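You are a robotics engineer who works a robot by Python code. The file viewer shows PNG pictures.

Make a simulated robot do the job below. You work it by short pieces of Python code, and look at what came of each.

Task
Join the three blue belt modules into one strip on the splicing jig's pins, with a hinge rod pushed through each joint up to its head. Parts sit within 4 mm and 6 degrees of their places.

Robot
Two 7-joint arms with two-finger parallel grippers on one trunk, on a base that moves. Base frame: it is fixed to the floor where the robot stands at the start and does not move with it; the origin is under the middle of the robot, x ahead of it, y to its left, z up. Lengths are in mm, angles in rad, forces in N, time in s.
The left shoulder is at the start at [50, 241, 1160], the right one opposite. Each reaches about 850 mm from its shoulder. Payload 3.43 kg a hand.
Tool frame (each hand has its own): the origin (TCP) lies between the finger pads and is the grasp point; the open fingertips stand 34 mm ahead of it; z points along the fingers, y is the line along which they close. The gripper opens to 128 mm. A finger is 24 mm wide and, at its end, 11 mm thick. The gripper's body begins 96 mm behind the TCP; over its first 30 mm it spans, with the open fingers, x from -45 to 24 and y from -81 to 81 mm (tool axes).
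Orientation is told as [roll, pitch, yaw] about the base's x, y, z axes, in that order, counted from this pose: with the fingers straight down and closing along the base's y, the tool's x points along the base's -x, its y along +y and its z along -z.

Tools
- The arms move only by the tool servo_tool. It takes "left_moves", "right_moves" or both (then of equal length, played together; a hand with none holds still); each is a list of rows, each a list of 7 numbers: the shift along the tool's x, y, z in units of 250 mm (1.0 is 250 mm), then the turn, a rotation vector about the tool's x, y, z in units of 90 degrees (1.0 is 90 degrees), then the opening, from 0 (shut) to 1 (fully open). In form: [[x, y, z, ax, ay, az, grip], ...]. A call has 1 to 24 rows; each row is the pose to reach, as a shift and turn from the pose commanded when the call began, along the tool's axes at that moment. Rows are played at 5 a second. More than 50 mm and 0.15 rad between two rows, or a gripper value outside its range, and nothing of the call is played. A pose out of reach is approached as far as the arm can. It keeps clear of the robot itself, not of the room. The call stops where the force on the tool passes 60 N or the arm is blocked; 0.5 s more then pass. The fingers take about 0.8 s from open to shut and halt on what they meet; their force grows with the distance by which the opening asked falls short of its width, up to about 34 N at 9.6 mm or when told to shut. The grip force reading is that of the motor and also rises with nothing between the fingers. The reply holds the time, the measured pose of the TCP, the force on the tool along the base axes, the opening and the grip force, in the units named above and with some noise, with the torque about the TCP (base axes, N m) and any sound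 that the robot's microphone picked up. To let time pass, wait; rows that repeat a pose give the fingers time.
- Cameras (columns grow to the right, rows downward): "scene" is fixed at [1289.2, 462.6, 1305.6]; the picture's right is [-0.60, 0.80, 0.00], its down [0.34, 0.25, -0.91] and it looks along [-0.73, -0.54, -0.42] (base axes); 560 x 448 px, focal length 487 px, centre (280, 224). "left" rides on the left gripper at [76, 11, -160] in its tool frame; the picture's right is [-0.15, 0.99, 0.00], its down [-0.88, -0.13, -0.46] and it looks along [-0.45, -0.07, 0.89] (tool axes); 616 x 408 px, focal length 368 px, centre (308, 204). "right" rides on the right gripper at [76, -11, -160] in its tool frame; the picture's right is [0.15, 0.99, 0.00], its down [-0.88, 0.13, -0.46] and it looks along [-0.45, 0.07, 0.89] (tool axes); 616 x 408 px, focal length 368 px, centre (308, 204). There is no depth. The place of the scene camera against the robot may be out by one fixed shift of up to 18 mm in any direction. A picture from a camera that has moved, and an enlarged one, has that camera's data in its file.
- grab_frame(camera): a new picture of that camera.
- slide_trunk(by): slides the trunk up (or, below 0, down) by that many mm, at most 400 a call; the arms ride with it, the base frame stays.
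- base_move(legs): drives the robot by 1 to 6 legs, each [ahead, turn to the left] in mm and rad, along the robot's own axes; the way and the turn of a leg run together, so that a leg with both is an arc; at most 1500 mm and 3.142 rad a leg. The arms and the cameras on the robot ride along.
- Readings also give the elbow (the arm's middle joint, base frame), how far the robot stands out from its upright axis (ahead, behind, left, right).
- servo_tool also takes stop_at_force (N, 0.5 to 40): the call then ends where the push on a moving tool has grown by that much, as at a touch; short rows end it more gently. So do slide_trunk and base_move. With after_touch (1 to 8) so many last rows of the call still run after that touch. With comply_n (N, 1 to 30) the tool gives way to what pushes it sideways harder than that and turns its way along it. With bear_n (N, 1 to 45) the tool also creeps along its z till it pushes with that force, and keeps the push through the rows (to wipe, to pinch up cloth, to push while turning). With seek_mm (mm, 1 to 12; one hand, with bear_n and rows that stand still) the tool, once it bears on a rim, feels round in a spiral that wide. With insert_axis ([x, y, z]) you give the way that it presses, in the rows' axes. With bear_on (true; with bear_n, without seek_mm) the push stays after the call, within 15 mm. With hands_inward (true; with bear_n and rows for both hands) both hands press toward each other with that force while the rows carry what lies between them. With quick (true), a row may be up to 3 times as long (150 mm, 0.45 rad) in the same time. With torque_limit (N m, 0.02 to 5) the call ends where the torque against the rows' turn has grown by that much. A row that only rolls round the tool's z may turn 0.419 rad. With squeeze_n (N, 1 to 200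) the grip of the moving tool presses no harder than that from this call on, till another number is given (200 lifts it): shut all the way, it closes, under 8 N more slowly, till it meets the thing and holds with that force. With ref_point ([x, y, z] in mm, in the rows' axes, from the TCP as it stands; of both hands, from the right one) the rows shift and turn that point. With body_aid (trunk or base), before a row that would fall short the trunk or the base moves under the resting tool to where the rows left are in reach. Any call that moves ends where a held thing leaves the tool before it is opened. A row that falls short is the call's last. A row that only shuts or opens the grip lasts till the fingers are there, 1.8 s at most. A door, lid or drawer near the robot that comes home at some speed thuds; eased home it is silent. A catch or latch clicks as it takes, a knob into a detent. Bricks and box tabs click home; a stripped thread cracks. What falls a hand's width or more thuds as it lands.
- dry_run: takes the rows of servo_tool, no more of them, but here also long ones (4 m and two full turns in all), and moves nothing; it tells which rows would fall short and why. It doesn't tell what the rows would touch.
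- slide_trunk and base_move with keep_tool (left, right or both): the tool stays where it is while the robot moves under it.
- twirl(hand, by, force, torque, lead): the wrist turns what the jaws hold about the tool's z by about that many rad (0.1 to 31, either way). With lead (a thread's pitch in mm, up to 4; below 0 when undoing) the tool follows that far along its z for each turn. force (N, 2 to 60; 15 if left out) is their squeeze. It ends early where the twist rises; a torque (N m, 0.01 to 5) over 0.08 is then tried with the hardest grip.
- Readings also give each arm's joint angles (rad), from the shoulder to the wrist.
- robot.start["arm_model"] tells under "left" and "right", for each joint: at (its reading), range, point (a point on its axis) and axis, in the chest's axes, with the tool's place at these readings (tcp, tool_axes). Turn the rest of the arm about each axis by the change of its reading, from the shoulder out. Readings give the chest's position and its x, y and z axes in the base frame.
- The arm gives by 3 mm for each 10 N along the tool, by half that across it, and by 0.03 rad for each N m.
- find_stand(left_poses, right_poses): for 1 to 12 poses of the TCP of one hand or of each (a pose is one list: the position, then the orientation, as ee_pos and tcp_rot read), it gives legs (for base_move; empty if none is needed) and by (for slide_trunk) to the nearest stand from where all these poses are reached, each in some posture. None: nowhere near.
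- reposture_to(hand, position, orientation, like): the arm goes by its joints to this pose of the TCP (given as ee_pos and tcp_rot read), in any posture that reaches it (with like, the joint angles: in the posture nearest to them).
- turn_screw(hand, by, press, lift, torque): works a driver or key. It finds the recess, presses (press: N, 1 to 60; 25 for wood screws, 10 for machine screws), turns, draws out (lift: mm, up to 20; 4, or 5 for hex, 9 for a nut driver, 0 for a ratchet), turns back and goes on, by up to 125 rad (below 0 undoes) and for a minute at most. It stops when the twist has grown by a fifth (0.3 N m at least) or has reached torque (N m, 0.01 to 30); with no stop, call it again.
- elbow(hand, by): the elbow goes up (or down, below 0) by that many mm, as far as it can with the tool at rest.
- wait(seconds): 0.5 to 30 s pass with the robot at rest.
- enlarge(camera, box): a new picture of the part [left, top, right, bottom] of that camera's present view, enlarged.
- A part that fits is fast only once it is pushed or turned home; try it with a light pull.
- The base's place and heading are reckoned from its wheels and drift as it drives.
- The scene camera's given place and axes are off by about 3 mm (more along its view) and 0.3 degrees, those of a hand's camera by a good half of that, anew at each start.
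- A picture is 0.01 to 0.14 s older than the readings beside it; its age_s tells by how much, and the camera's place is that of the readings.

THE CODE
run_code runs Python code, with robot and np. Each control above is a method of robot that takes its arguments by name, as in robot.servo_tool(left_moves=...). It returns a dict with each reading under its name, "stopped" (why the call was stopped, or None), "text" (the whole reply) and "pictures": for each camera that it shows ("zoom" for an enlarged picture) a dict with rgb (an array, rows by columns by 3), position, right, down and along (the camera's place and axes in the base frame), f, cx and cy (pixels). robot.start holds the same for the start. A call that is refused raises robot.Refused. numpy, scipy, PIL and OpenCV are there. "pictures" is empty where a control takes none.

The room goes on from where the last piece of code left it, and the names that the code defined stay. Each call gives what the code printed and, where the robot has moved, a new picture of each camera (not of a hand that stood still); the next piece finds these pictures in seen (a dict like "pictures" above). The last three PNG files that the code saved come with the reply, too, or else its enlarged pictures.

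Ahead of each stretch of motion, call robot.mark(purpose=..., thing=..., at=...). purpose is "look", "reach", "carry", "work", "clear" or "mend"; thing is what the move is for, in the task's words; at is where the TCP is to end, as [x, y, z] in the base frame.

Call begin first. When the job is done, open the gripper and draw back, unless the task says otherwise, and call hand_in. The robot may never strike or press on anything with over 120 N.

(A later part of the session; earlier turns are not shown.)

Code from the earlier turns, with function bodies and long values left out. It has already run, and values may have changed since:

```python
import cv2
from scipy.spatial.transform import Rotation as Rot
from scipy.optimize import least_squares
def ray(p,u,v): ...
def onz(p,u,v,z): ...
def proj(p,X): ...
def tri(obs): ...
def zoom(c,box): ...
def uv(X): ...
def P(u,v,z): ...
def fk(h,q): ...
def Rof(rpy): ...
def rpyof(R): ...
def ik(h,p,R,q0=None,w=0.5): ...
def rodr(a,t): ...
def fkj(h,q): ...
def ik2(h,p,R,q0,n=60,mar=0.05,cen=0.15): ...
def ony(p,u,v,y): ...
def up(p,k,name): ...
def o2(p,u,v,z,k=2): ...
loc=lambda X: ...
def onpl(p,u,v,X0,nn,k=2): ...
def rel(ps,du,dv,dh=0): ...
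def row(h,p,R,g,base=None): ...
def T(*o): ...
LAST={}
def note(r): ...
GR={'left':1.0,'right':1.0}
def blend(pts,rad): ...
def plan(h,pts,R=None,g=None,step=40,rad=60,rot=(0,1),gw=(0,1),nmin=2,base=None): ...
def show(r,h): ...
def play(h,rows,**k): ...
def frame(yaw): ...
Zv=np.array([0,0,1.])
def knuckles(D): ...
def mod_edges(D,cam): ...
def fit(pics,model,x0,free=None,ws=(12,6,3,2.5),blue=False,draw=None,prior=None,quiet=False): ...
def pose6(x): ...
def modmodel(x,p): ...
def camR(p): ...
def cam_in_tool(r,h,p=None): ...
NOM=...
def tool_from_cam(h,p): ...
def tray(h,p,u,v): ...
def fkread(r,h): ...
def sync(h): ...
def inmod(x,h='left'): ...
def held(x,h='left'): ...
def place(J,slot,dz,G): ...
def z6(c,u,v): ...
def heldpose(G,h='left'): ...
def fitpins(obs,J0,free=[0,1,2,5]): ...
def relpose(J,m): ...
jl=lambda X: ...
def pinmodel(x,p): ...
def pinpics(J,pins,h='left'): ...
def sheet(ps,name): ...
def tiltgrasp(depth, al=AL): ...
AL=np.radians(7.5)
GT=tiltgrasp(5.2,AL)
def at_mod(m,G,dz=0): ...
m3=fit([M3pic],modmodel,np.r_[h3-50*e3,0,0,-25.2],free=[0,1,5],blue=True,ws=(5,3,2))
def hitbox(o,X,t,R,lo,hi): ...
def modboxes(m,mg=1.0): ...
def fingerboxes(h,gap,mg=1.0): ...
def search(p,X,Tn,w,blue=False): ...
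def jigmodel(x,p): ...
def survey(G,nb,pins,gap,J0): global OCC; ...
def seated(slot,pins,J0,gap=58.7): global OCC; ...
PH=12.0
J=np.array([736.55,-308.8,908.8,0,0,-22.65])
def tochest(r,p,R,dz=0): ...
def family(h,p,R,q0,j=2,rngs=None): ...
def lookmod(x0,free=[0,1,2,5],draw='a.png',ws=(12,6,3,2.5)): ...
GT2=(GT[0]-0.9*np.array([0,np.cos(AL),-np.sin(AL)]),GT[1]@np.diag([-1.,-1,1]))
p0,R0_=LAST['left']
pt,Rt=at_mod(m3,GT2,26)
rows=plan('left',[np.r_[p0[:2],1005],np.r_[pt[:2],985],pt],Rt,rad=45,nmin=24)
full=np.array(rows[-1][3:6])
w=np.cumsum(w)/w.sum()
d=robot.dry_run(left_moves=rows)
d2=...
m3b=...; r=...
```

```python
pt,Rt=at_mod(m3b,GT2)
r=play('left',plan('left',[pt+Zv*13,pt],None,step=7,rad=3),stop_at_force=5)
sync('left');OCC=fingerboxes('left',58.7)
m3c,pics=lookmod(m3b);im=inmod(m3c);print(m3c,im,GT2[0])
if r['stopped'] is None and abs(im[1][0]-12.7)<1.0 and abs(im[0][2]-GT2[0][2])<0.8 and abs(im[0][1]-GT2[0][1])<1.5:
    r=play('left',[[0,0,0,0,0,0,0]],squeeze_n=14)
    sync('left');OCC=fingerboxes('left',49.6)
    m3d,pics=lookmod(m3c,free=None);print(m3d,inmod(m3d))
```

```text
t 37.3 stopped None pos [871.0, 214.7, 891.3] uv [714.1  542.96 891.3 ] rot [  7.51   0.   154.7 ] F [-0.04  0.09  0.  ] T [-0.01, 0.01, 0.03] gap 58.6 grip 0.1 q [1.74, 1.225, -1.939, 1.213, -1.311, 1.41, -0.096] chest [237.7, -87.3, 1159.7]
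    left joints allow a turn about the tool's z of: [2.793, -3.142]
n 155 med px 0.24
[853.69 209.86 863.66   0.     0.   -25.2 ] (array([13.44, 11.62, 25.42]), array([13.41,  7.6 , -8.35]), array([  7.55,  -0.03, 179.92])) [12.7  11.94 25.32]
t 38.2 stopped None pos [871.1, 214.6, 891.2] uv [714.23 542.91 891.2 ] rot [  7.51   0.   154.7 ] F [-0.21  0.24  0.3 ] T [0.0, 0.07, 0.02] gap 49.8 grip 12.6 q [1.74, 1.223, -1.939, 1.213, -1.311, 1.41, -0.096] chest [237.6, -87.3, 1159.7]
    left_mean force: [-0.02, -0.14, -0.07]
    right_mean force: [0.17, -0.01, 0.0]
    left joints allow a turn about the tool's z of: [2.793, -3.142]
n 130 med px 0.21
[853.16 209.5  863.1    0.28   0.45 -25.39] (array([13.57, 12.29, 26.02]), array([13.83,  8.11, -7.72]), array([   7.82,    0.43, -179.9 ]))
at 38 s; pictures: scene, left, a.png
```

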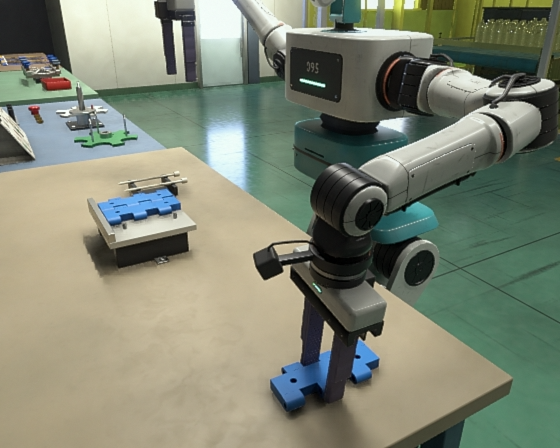

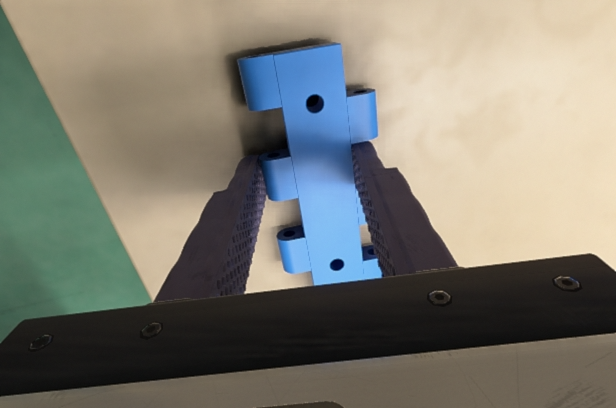

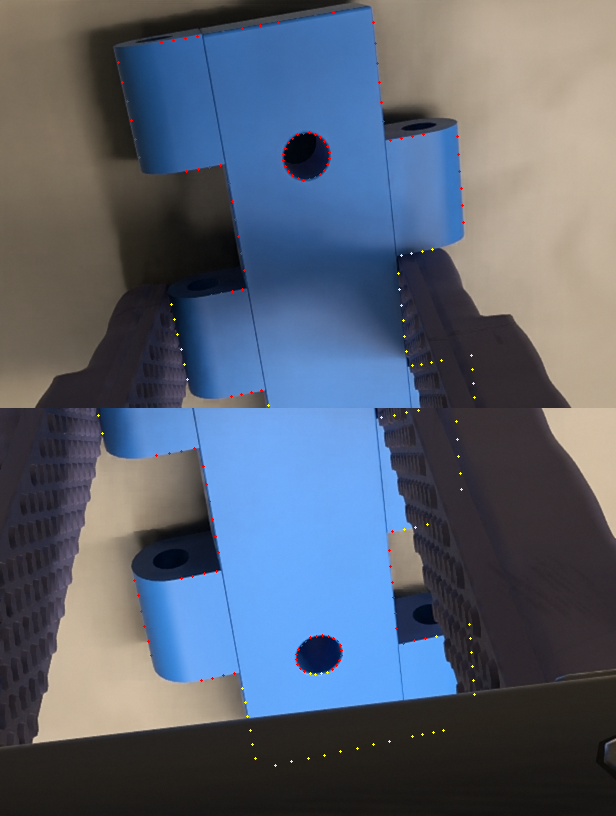

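```python
m3e,pics=lookmod(m3c,draw=None);G=held(m3e);print(inmod(m3e))
p0=LAST['left'][0];pt,Rt=place(J,1,27,G)
robot.mark(purpose='carry',thing='third blue belt module',at=list(place(J,1,4,G)[0]))
rows=plan('left',[np.r_[p0[:2],985],np.r_[pt[:2],1003],pt],Rt,rad=70,rot=(.1,.9),step=40)
d=robot.dry_run(left_moves=rows);print(len(rows),d['text'])
if 'every row' in d['text']:
    r=play('left',rows)
    B0=sync('left');up(B0,2,'a.png')
```

```text
n 130 med px 0.24
(array([13.56, 12.01, 25.35]), array([13.55,  7.99, -8.42]), array([  7.54,  -0.02, 179.99]))
20 every row is in reach
t 42.7 stopped None pos [774.3, -256.1, 977.9] uv [812.33  72.47 977.9 ] rot [  7.68  -0.06 157.28] F [-0.18 -0.84 -1.  ] T [-0.01, -0.01, 0.01] gap 49.8 grip 12.7 q [1.787, 0.253, -1.782, 1.138, -1.225, 1.421, 0.852] chest [237.1, -87.1, 1159.4]
    left joints allow a turn about the tool's z of: [3.84, -2.269]
at 43 s; pictures: scene, left, a.png
```

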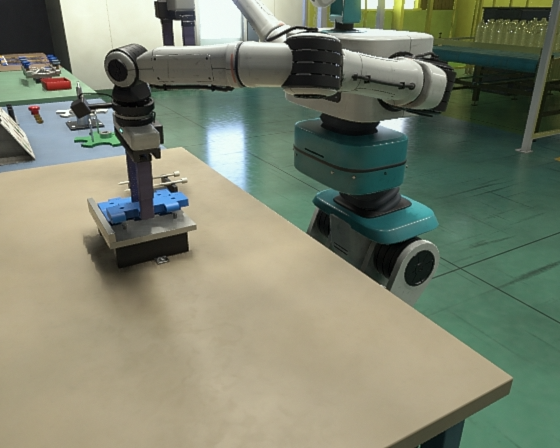

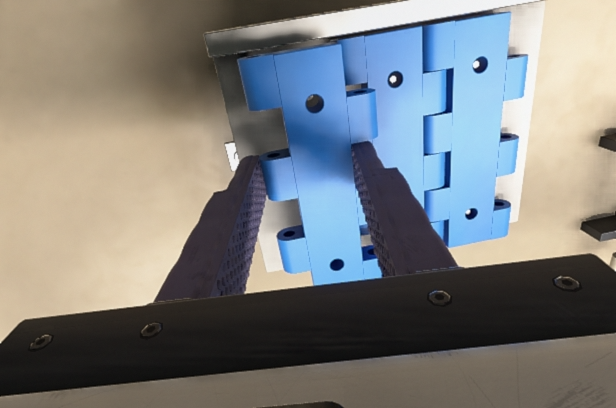

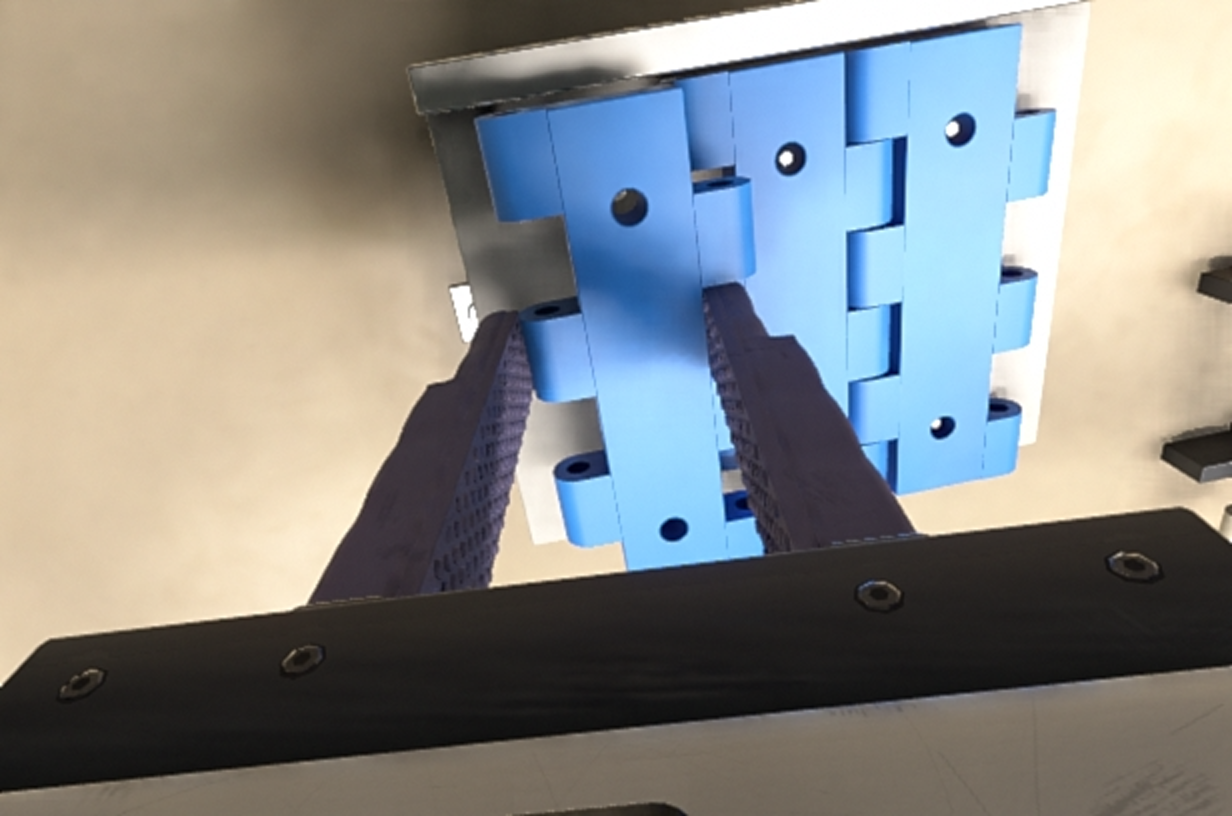

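```python
def survey2(G,gap=49.8,J0=J):
    global OCC
    sync('left');OCC=fingerboxes('left',gap)
    mh,pics=lookmod(heldpose(G),free=None,draw=None,ws=(6,3,2.5));print('in hand 6dof',inmod(mh))
    mh,pics=lookmod(heldpose(G),draw=None,ws=(6,3,2.5));print('in hand',inmod(mh))
    OCC=[];PP=pinpics(J0,[(1,0),(1,-1),(-1,-1)])
    ob=[]
    for p in PP:
        m=(p['rgb'].min(2)>150)&((p['rgb'][...,2].astype(int)-p['rgb'][...,0])<25)
        n_,lab,stt,cen=cv2.connectedComponentsWithStats(m.astype(np.uint8));t,R=pose6(J0);i,j=p['pins'][0]
        k=1+np.argmin(np.linalg.norm(cen[1:]-proj(p,t+R@[i*50,j*50.8,PH]),axis=1)+1000*(stt[1:,4]<100));ob.append((p,cen[k]+.5,(i,j)))
    Jx=fitpins(ob,J0);Jx=fit(PP,pinmodel,Jx,free=[0,1,2,5],ws=(4,3),draw='b.png');print('jig',Jx)
    OCC=fingerboxes('left',gap)+modboxes(mh);t,R=pose6(Jx);ms=[]
    for s in (-1,0):
        mn,pics=lookmod(np.r_[t+R@[0,s*50.8,16],Jx[3:6]],ws=(6,3,2.5));print(s,'in jig',relpose(Jx,mn),'held in it',relpose(mn,mh));ms.append(mn)
    print('held in jig',relpose(Jx,mh));OCC=[]
    return mh,Jx,ms
mh,Jx,ms=survey2(G)
```

```text
n 130 med px 0.21
in hand 6dof (array([13.46, 12.05, 25.35]), array([13.52,  7.91, -8.4 ]), array([  7.76,   0.1 , 179.98]))
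n 130 med px 0.21
in hand (array([13.47, 11.92, 25.23]), array([13.46,  7.9 , -8.54]), array([  7.54,  -0.02, 179.96]))
res [-0.61  0.76  1.11 -0.32 -0.6  -0.55]
n 60 med px 0.46
jig [ 735.43 -308.16  908.37    0.      0.    -22.67]
n 181 med px 0.24
-1 in jig [ -0.15 -51.53  15.47   0.     0.     0.02] held in it [  1.11 102.87  27.75  -0.17   0.05  -0.07]
n 95 med px 0.23
0 in jig [ 0.4  -0.35 15.78  0.    0.    0.25] held in it [ 0.74 51.69 27.44 -0.17  0.05 -0.3 ]
held in jig [ 0.91 51.34 43.22 -0.17  0.05 -0.05]
at 43 s; pictures: b.png, a.png
```

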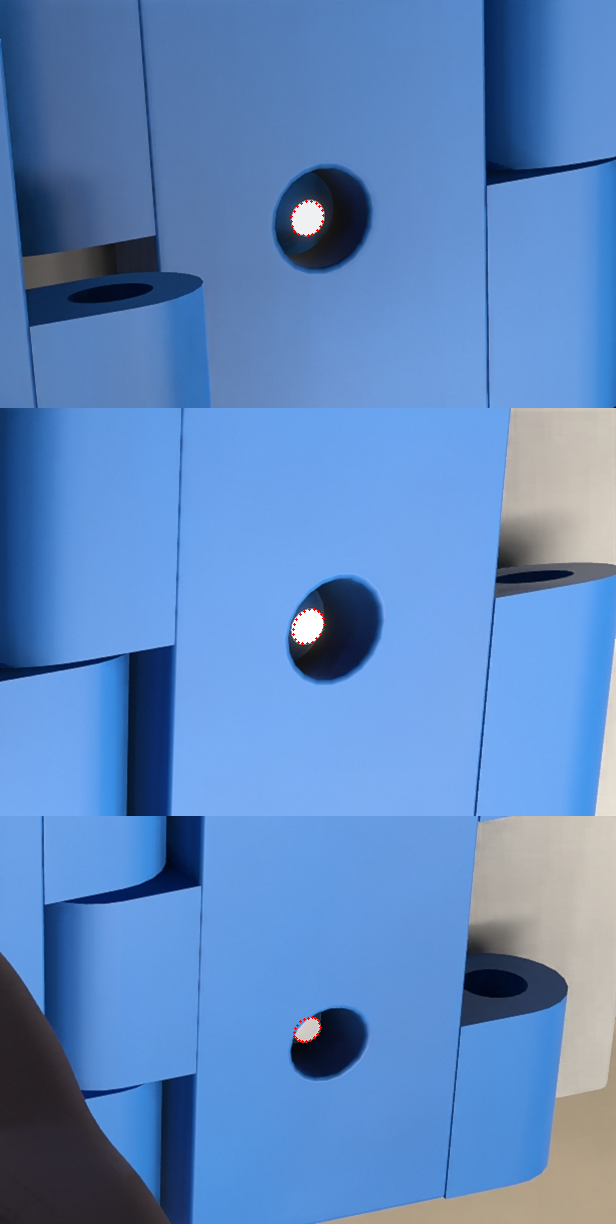

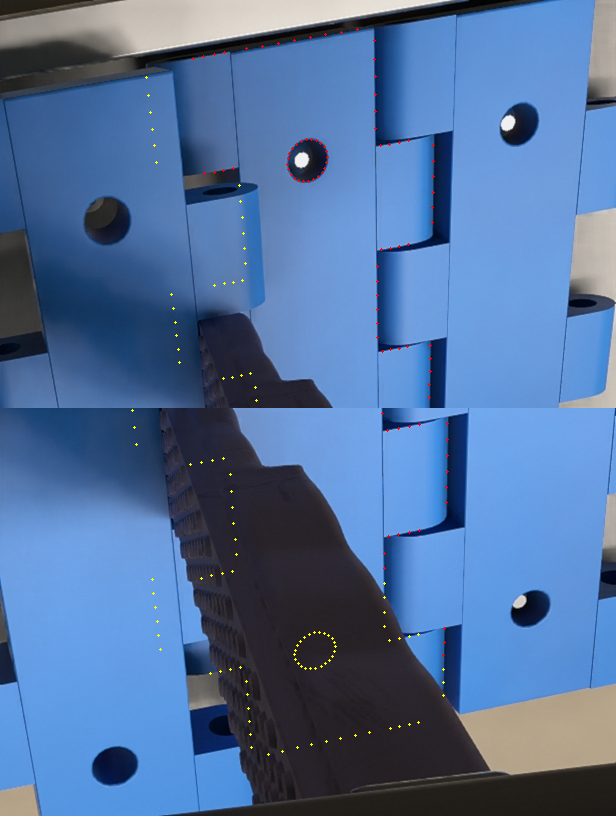

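```python
G=held(mh);rp_=relpose(Jx,mh);ej,nj=frame(np.radians(Jx[5]));p0=LAST['left'][0]
sh=(0.0-rp_[0])*ej+(50.6-rp_[1])*nj;hgt=relpose(ms[1],mh)[2]
r=play('left',plan('left',[p0+sh-Zv*7,p0+sh-Zv*(hgt-4.7)],None,step=5,rad=2),stop_at_force=4)
mh,Jx,ms=survey2(G)
```

```text
t 44.4 stopped None pos [773.9, -255.4, 956.3] uv [811.68  72.96 956.3 ] rot [  7.68  -0.17 157.16] F [-0.62  0.17 -0.5 ] T [0.04, -0.02, -0.02] gap 49.8 grip 12.8 q [1.768, 0.25, -1.824, 1.15, -1.223, 1.367, 0.852] chest [238.1, -87.8, 1161.7]
    left joints allow a turn about the tool's z of: [3.84, -2.269]
n 130 med px 0.24
in hand 6dof (array([13.51, 11.99, 25.36]), array([13.54,  7.98, -8.41]), array([   7.54,    0.05, -179.99]))
n 130 med px 0.23
in hand (array([13.5 , 11.97, 25.22]), array([13.48,  7.95, -8.54]), array([  7.54,  -0.02, 179.99]))
res [-0.69  1.04  1.37 -0.49 -0.83 -0.69]
n 57 med px 0.46
jig [ 736.32 -308.85  910.01    0.      0.    -22.66]
n 164 med px 0.24
-1 in jig [ -0.14 -51.5   15.57   0.     0.     0.02] held in it [  0.15 101.77   5.13  -0.2    0.06  -0.15]
n 95 med px 0.23
0 in jig [ 0.38 -0.35 15.72  0.    0.    0.26] held in it [-0.17 50.63  4.98 -0.2   0.06 -0.39]
held in jig [-0.02 50.27 20.71 -0.2   0.06 -0.13]
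at 44 s; pictures: scene, left, b.png, a.png
```

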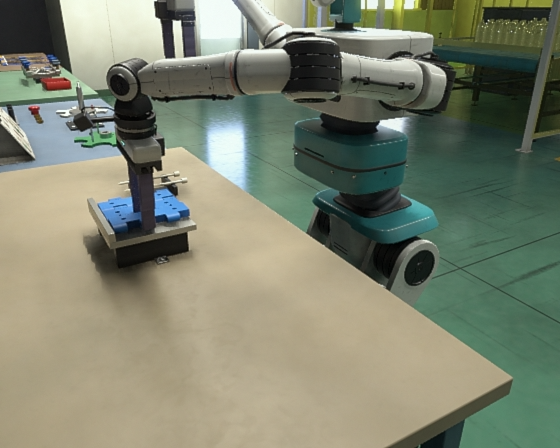

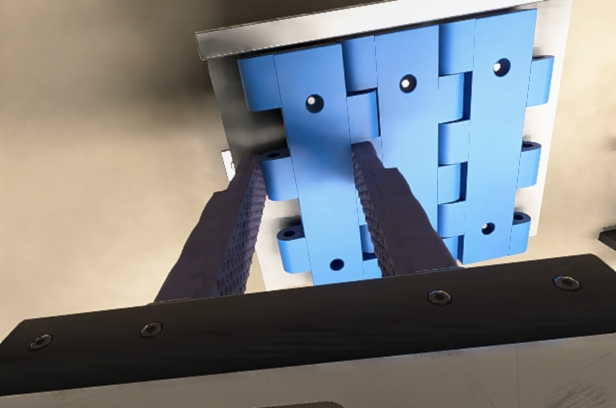

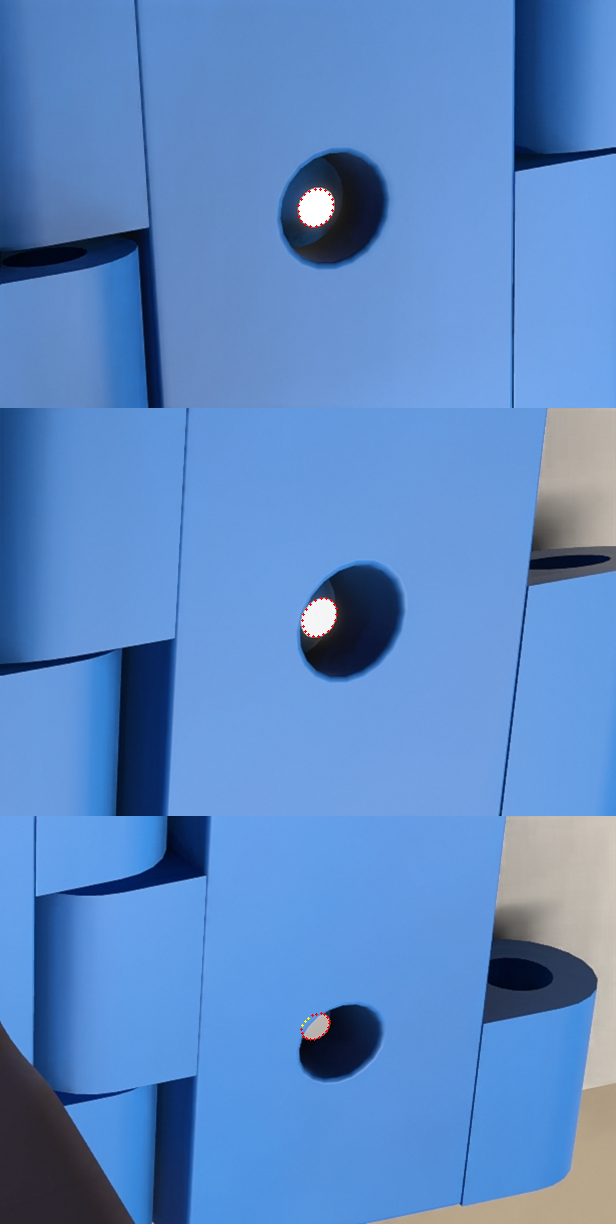

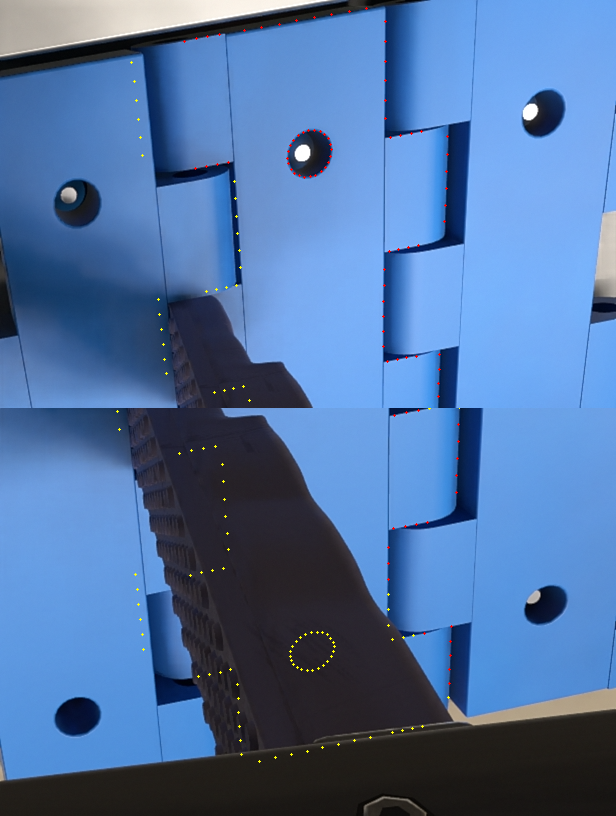

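```python
robot.mark(purpose='clear',thing='third blue belt module',at=list(LAST['left'][0]))
r=play('left',[[0,0,0,0,0,0,59/128]])
sync('left');OCC=fingerboxes('left',58.7);t,R=pose6(Jx);MS=[]
for s in (-1,0,1):
    mn,pics=lookmod(np.r_[t+R@[0,s*50.8,16],Jx[3:6]],ws=(10,6,3,2.5));MS.append(mn);print(s,relpose(Jx,mn))
mn,pics=lookmod(MS[2],free=None,ws=(6,3,2.5));print(relpose(MS[1],mn))
OCC=[]
S1=zoom('scene',[80,165,200,261]);up(S1,2,'b.png')
RR=zoom('right',[190,80,400,219]);up(RR,2,'c.png')
```

```text
t 45.2 stopped None pos [774.0, -255.4, 956.3] uv [811.77  73.   956.3 ] rot [  7.68  -0.17 157.16] F [ 0.08 -0.18  0.9 ] T [-0.03, 0.01, -0.02] gap 58.7 grip 0.1 q [1.766, 0.251, -1.824, 1.15, -1.223, 1.367, 0.852] chest [238.0, -87.8, 1161.7]
    left_mean force: [-0.03, 0.22, -0.11]
    right_mean force: [-0.22, 0.01, 0.2]
    left joints allow a turn about the tool's z of: [3.84, -2.269]
n 158 med px 0.23
-1 [ -0.15 -51.48  15.62   0.     0.    -0.  ]
n 113 med px 0.41
0 [ 0.08 -1.12 15.1   0.    0.    0.16]
n 159 med px 0.22
1 [-0.05 50.19 15.74  0.    0.   -0.14]
n 161 med px 0.24
[-0.13 51.26  0.29  0.1   0.25 -0.34]
at 45 s; pictures: scene, left, a.png, b.png, c.png
```

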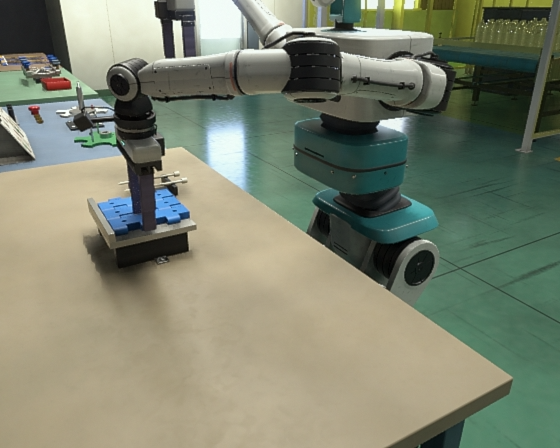

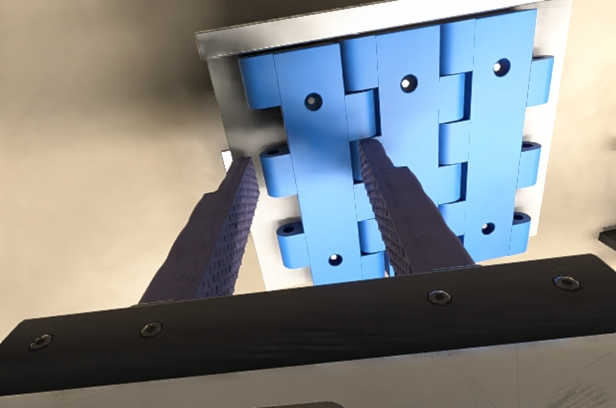

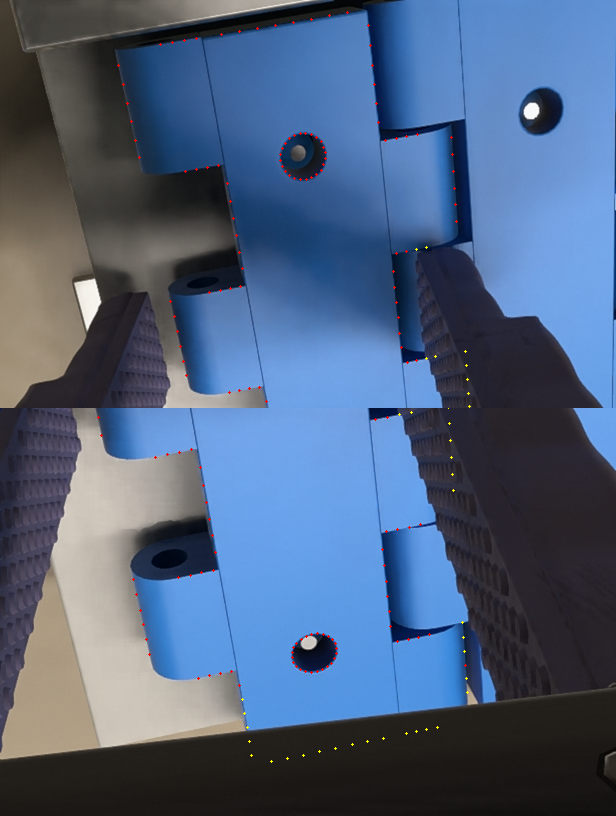

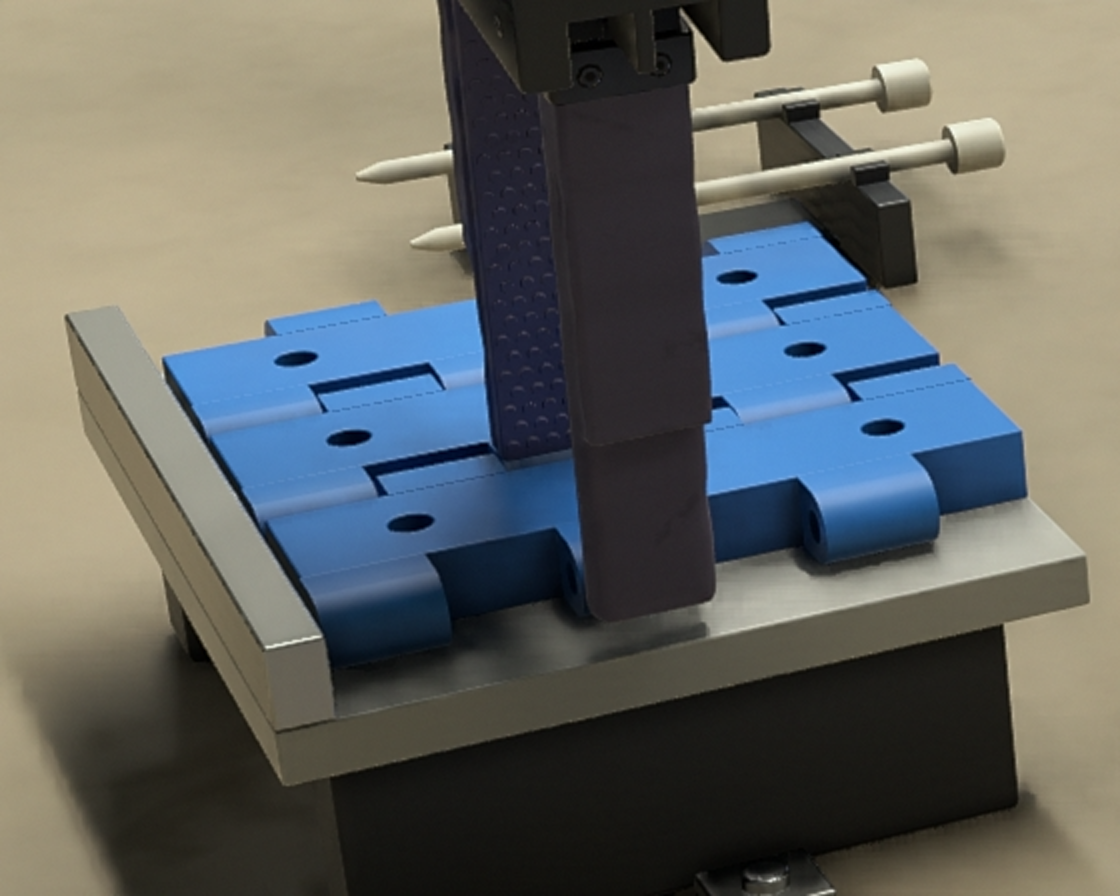

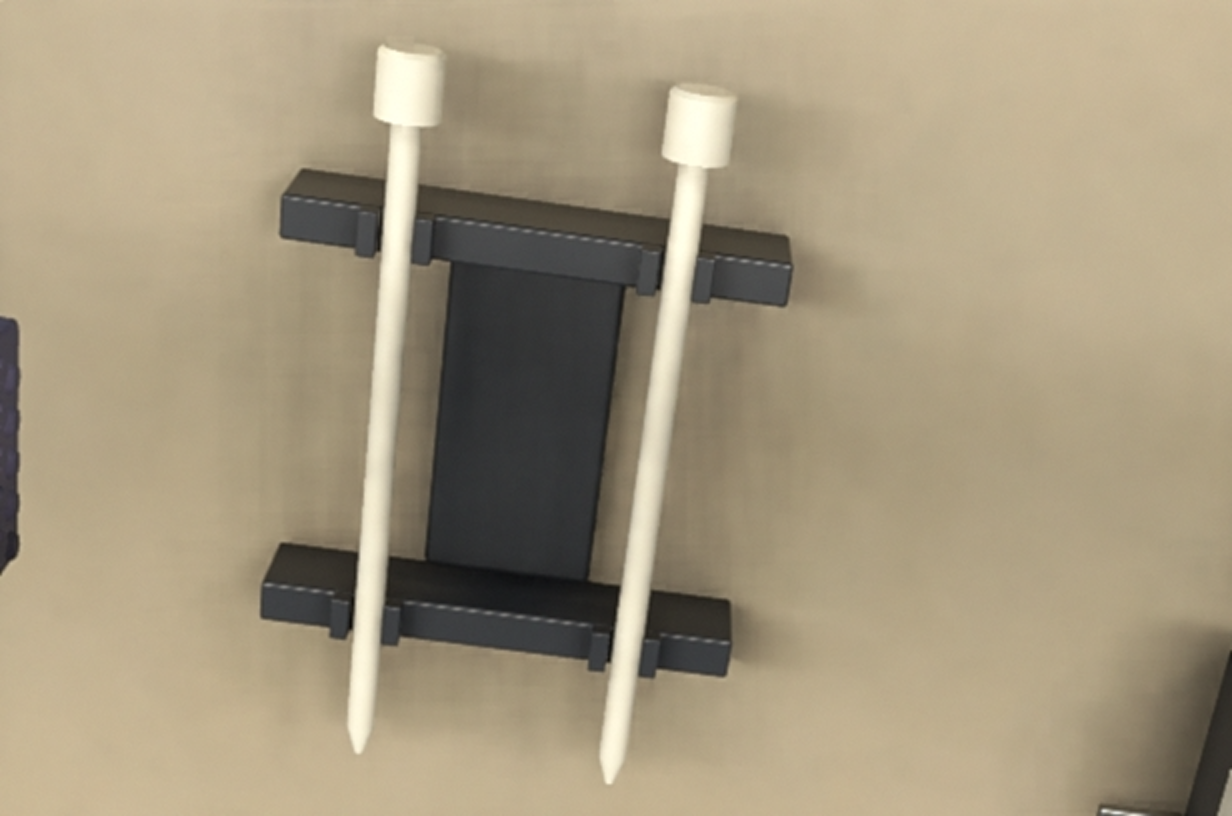

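```python
def campic(h,p,R):
    t,Rc=NOM[h];M=R@Rc;return dict(position=p+R@t,right=M[:,0],down=M[:,1],along=M[:,2],f=368,cx=308,cy=204)
park=np.array(P(672,225,1020));Rp=Rof(np.radians([0,-32,-101]))
t,R=pose6(J);cp=campic('left',park,Rp)
for s in (-1,1): print([proj(cp,t+R@[e,s*25.4,8]) for e in (-245,-150,-76,76)])
sync('left');p0=LAST['left'][0]
rowsL=plan('left',[np.r_[p0[:2],1025],park],Rp,g=1.0,rad=45,rot=(.06,1),gw=(.2,1),step=40)
print(len(rowsL),robot.dry_run(left_moves=rowsL)['text'])
# rods
for z in (880,882):
    for pts in ([(700,88),(696,162),(609,781)],[(411,47),(407,121),(359,751)]):
        a,b,c=[o2(RR,*q,z) for q in pts];print(z,uv(a),uv(b),uv(c),np.degrees(np.arctan2(*(c-a)[1::-1])))
q0=np.array(r['right_joint angles']);yr=np.radians(-22.6)
hov=np.array(P(626,-231,1010));q1,e_,mg,el=ik2('right',*tochest(r,hov,Rof([0,0,yr])),[1.6,1.0,-1.6,2.1,1.5,-1.5,1.0],cen=0.0);print(q1,e_,el)
for w in np.linspace(0,1,9):
    x_,R_,pts,_=fkj('right',q0+(q1-q0)*w);print(x_,np.degrees(rpyof(R_)),pts[3])
q=q1
for X in (P(626,-231,905),P(626,-290,905),P(550,-16,942),P(550,35,942),P(710,35,942)):
    q,e_,mg,el=ik2('right',*tochest(r,X,Rof([0,0,yr])),q,cen=0.0);print(uv(np.array(X)),q,round(e_,1),el)
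```

```text
[array([180.38, 236.  ]), array([263.36, 233.15]), array([325.36, 231.01]), array([446.01, 226.87])]
[array([169.72, 214.08]), array([262.14, 211.48]), array([330.88, 209.55]), array([463.86, 205.81])]
23 every row is in reach
880 [ 623.8 -231.8  880. ] [ 638.7  -230.31  880.  ] [ 785.99 -228.32  880.  ] -22.170829348836232
880 [ 624.73 -290.79  880.  ] [ 639.51 -290.22  880.  ] [ 786.97 -287.76  880.  ] -22.327545849760284
882 [ 623.43 -231.87  882.  ] [ 638.26 -230.39  882.  ] [ 784.9  -228.41  882.  ] -22.170829348836243
882 [ 624.36 -290.6   882.  ] [ 639.07 -290.03  882.  ] [ 785.88 -287.58  882.  ] -22.327545849760263
[ 1.77  1.06 -1.51  2.13  1.78 -1.72  1.08] 1.9298328257404967e-13 [ 216.26 -501.14   35.56]
[ 360.89 -252.78   10.11] [ 0.07 -0.03 -0.04] [ 139.93 -453.46  208.19]
[ 351.14 -332.2     8.63] [  2.68  -3.08 -13.79] [  82.51 -489.49  183.78]
[ 335.   -383.79  -14.84] [  7.85  -2.5  -23.51] [  43.89 -518.35  140.11]
[ 326.51 -401.71  -52.93] [ 13.17   0.57 -28.01] [  30.26 -538.64   87.27]
[ 330.28 -388.12  -92.49] [ 17.15   4.03 -27.18] [  42.79 -549.49   37.18]
[ 342.01 -352.12 -123.03] [ 18.75   6.03 -22.15] [  77.31 -550.6     1.07]
[ 354.34 -307.31 -141.38] [ 16.89   5.78 -14.75] [ 125.21 -542.29  -12.81]
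[ 363.3  -268.42 -150.07] [10.71  3.51 -6.8 ] [ 175.33 -525.39   -0.82]
[ 370.74 -247.91 -151.7 ] [0.   0.   0.34] [ 216.26 -501.14   35.56]
[ 626. -231.  905.] [ 1.55  1.08 -1.62  2.17  1.52 -1.52  1.09] 0.0 [ 214.81 -504.43   -4.9 ]
[ 626. -290.  905.] [ 1.55  1.25 -1.62  2.14  1.53 -1.52  0.89] 0.0 [ 167.89 -528.54   -3.57]
[550. -16. 942.] [ 1.62  0.35 -1.55  2.16  1.62 -1.58  1.8 ] 0.0 [ 347.79 -328.44   13.61]
[550.  35. 942.] [ 1.62  0.17 -1.55  2.02  1.62 -1.57  1.84] 0.0 [ 358.37 -275.5    14.4 ]
[710.  35. 942.] [ 1.61  0.15 -1.57  1.45  1.6  -1.59  1.3 ] 0.0 [ 359.34 -266.87   11.2 ]
at 45 s; pictures: scene
```

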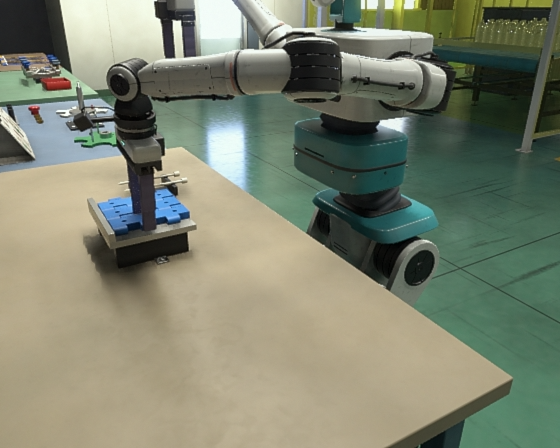

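```python
robot.mark(purpose='clear',thing='blue belt modules',at=list(park))
r=play('left',rowsL)
hov=np.array(P(625,-231,1000))
robot.mark(purpose='reach',thing='first hinge rod',at=P(625,-231,906))
r=note(robot.reposture_to(hand='right',position=[float(x) for x in hov],orientation=[0,0,float(np.radians(-22.4))],like=[float(x) for x in q1]));show(r,'right')
B0=sync('right');up(B0,2,'a.png')
```

```text
t 50.3 stopped None pos [706.3, -61.9, 1020.5] uv [ 672.79  223.7  1020.5 ] rot [   0.06  -31.74 -100.9 ] F [ 0.64  0.28 -0.3 ] T [-0.02, 0.02, 0.02] gap 127.6 grip 0.1 q [2.037, 1.208, -1.913, 2.012, -1.061, 1.134, 2.491] chest [238.1, -87.9, 1161.9]
    left joints allow a turn about the tool's z of: [5.585, -0.524]
t 54.7 stopped None pos [481.6, -461.5, 999.7] uv [ 625.27 -232.28  999.7 ] rot [  0.     0.11 -22.35] F [-0.4  -0.83  0.5 ] T [0.01, -0.01, -0.01] gap 128.0 grip 0.0 q [1.684, 1.058, -1.436, 2.135, 1.747, -1.738, 1.082] chest [237.7, -88.2, 1163.0]
at 55 s; pictures: scene, right, left, a.png
```

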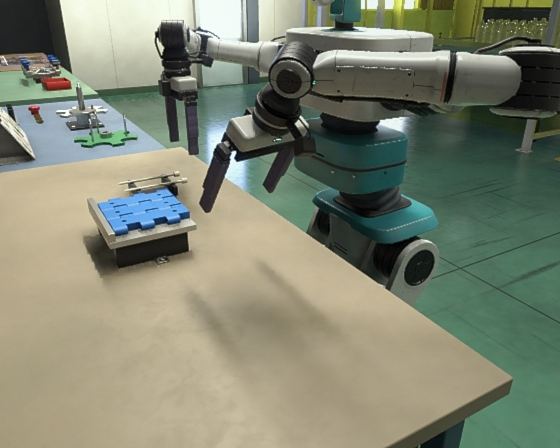

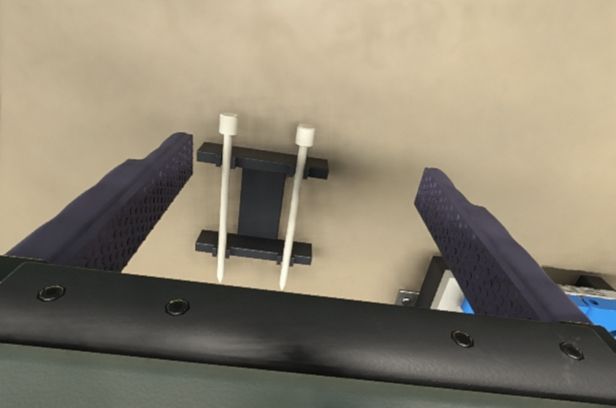

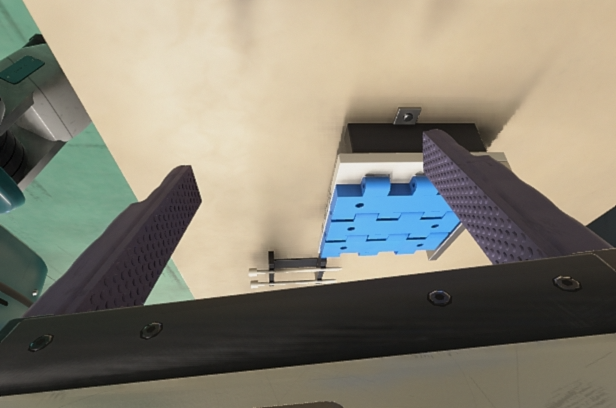

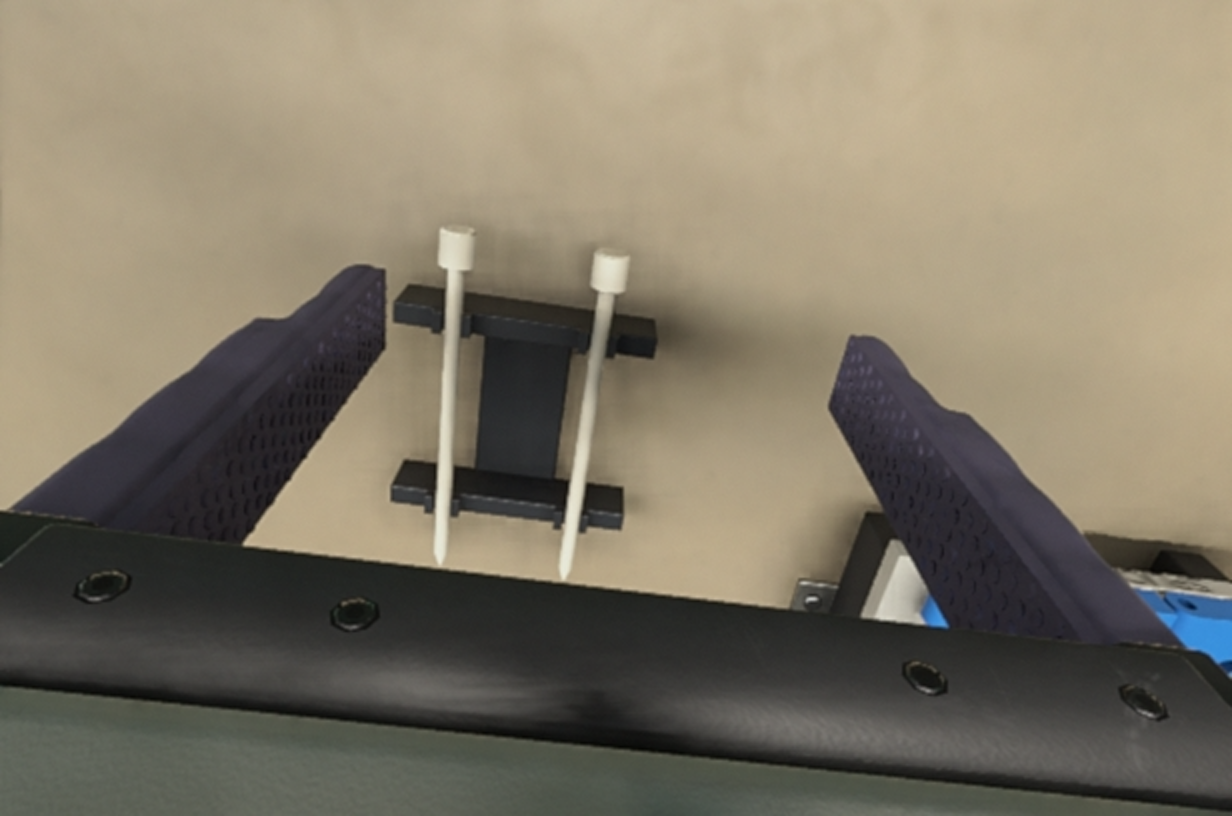

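```python
Q1=z6('right',305,140);Q2=z6('right',270,265);Q3=z6('right',195,148);Q4=z6('right',430,190)
sheet([Q1,Q2,Q3,Q4],'a.png')
LL=z6('left',335,215);LR=z6('left',296,270);sheet([LL,LR],'b.png')
```

```text
at 55 s; pictures: a.png, b.png
```

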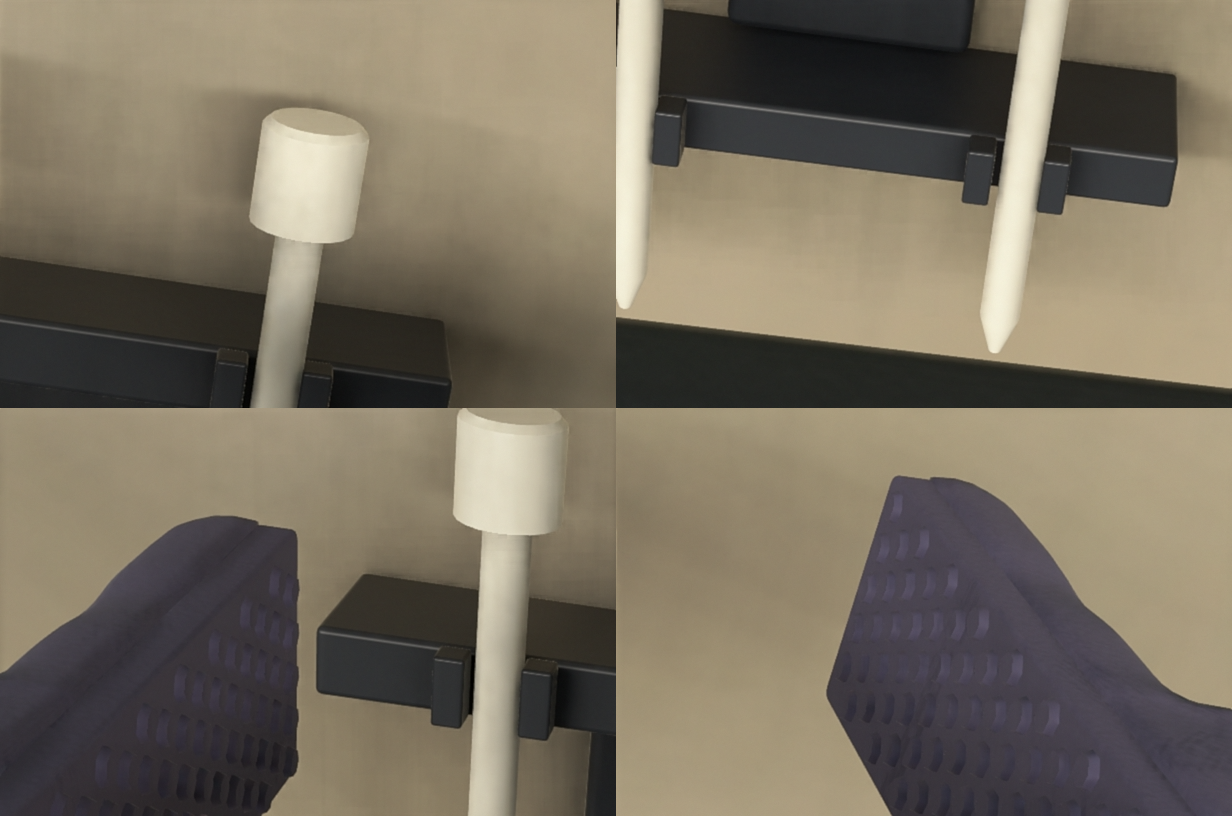

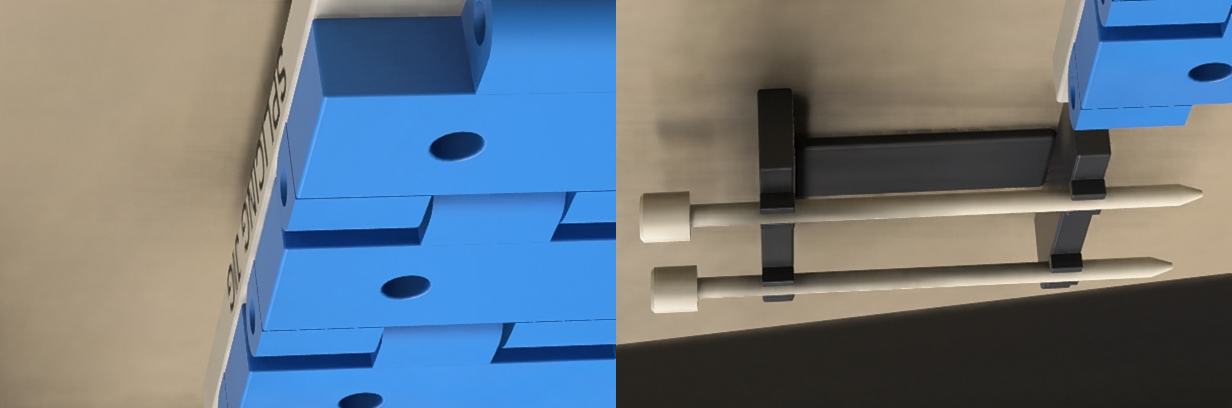

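```python
for p,q in ((Q3,(297,529-408)),(Q3,(296,773-408)),(Q4,(894-616,476-408)),(Q4,(826-616,692-408))):
    o,d=tray('right',p,*q);print(o+d*(34-o[2])/d[2])
print(T((Q1,317,123),(LR,643-616,218)));print(T((Q2,994.5-616,350),(LR,1201-616,193.5)))
print(T((Q2,994.5-616,350),(RR,609/2,781/2)))
for z in (880,882):
    a,b,c=onz(Q1,317,123,z),onz(Q1,302,224.5,z),onz(Q2,994.5-616,350,z)
    print(uv(a),uv(b),uv(c),'head',np.linalg.norm(a-b),'shaft',np.linalg.norm(c-b),'dia',np.linalg.norm(onz(Q1,249,217,z)-onz(Q1,355,232,z)),np.linalg.norm(onz(Q1,265,300,z)-onz(Q1,313,307,z)),'cone',np.linalg.norm(c-onz(Q2,1000-616,316,z)),np.degrees(np.arctan2(*(c-b)[1::-1])),'sep',np.linalg.norm(c-onz(Q2,625-616,306,z)),np.linalg.norm(o2(RR,609,781,z)-o2(RR,359,751,z)))
# jig as the parked left camera sees it
pL=sync('left');OCC=fingerboxes('left',128);WL=zoom('left',[310,160,470,266]);t,R=pose6(J);ML=[]
for s in (-1,0,1):
    m0=np.r_[t+R@[0,s*50.8-.6,16],J[3:6]];print(proj(WL,m0[:3]+R@[-50,0,0]),proj(LL,m0[:3]+R@[-50,0,0]))
up(WL,2,'a.png')
```

```text
[ 10.4  -63.93  34.  ]
[-13.57 -63.88  34.  ]
[10.26 65.44 34.  ]
[-12.78  65.42  34.  ]
(array([ 479.57, -461.28,  878.6 ]), array([ 623.32, -232.89,  878.6 ]), array([1.1, 1.1]))
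(array([ 628.99, -523.46,  878.76]), array([ 785.15, -230.6 ,  878.76]), array([1., 1.]))
(array([ 630.98, -523.12,  878.23]), array([ 786.84, -229.5 ,  878.23]), array([1.1, 1.1]))
[ 624.09 -233.09  880.  ] [ 637.73 -232.83  880.  ] [ 785.35 -230.71  880.  ] head 13.640970858711805 shaft 147.6399617236943 dia 14.05151132913432 6.475069790844277 cone 6.984466497624813 -22.57634730657715 sep 59.25036787992202 59.44208522278694
[ 623.56 -233.17  882.  ] [ 637.1  -232.91  882.  ] [ 783.67 -230.81  882.  ] head 13.543570138549677 shaft 146.58576706661677 dia 13.951179223963768 6.428835804476208 cone 6.93459526236853 -22.576347306577148 sep 58.82730206142917 59.17860080247303
[133.87 337.19] [366.52 399.55]
[161.94 263.99] [410.27 285.44]
[196.42 174.03] [464.04 145.22]
at 55 s; pictures: a.png
```

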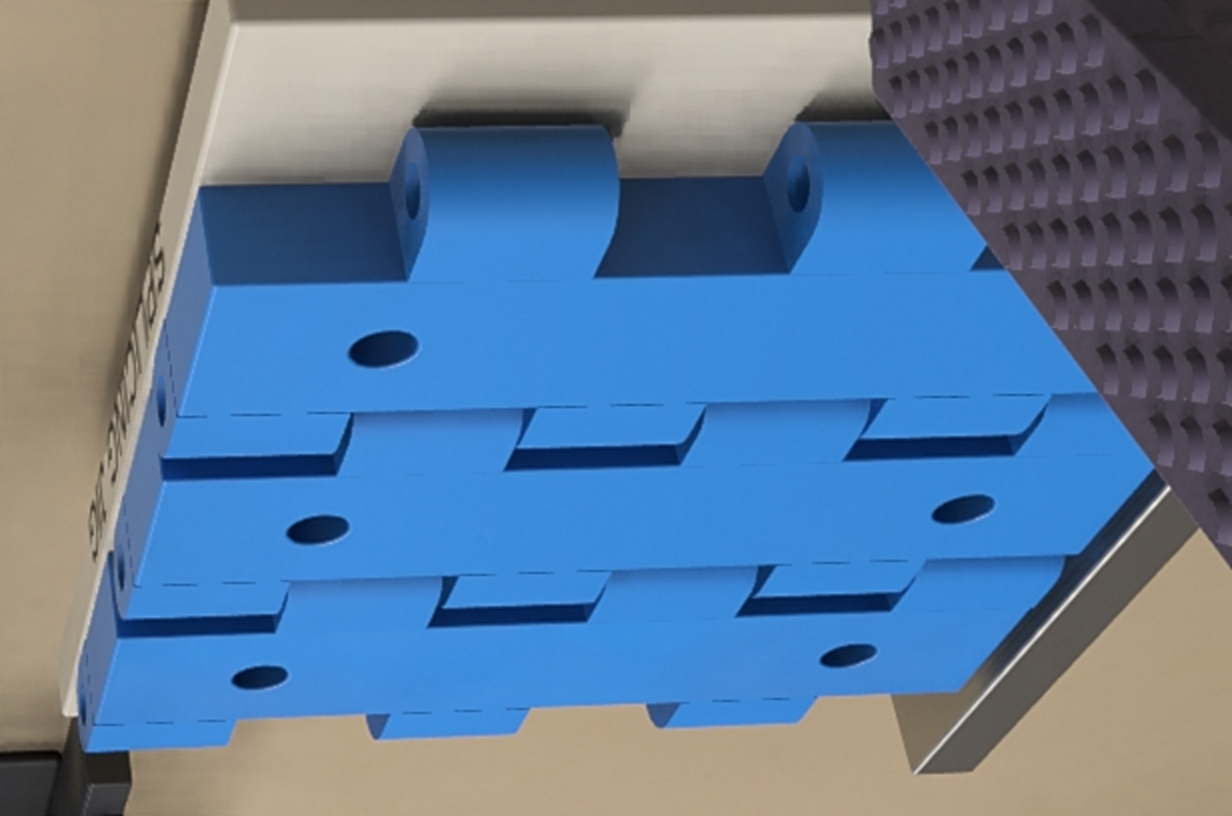

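```python
OCC=[]
FO=np.array([-1.45,.75,27.5])   # point between the right fingers, 6.5 mm above the tips, in the camera-derived tool frame
sync('right');zr=879.5
sB,tB=onz(Q1,302,224.5,zr),onz(Q2,994.5-616,350,zr);yB=np.arctan2(*(tB-sB)[1::-1]);eB,nB=frame(yB)
sA,tA=onz(Q3,508.5,516-408,zr),onz(Q2,625-616,306,zr);yA=np.arctan2(*(tA-sA)[1::-1]);print(uv(sA),np.degrees(yA))
Rg=Rof([0,0,yB]);pg=sB-14.3*eB-Rg@FO
robot.mark(purpose='reach',thing='first hinge rod',at=list(pg))
r=play('right',plan('right',[pg],Rg,g=28/128,gw=(0,.35),nmin=8))
p=sync('right');Q1b=z6('right',*proj(p,sB-3*eB));Q2b=z6('right',*proj(p,sB+40*eB));LRb=z6('left',296,270)
sheet([Q1b,Q2b,LRb],'a.png');print(proj(Q1b,sB),proj(Q1b,sB-14*eB))
```

```text
[ 638.51 -292.26  879.5 ] -22.540491515875956
t 56.8 stopped None pos [480.0, -460.3, 906.4] uv [ 623.33 -231.81  906.4 ] rot [  0.06  -0.23 -22.57] F [0.76 0.   0.6 ] T [0.0, -0.01, 0.01] gap 27.9 grip 0.0 q [1.517, 1.093, -1.578, 2.183, 1.517, -1.538, 1.086] chest [237.7, -88.2, 1163.2]
    right joints allow a turn about the tool's z of: [1.92, -4.014]
[308.47 238.33] [329.91 102.37]
at 57 s; pictures: scene, right, a.png
```

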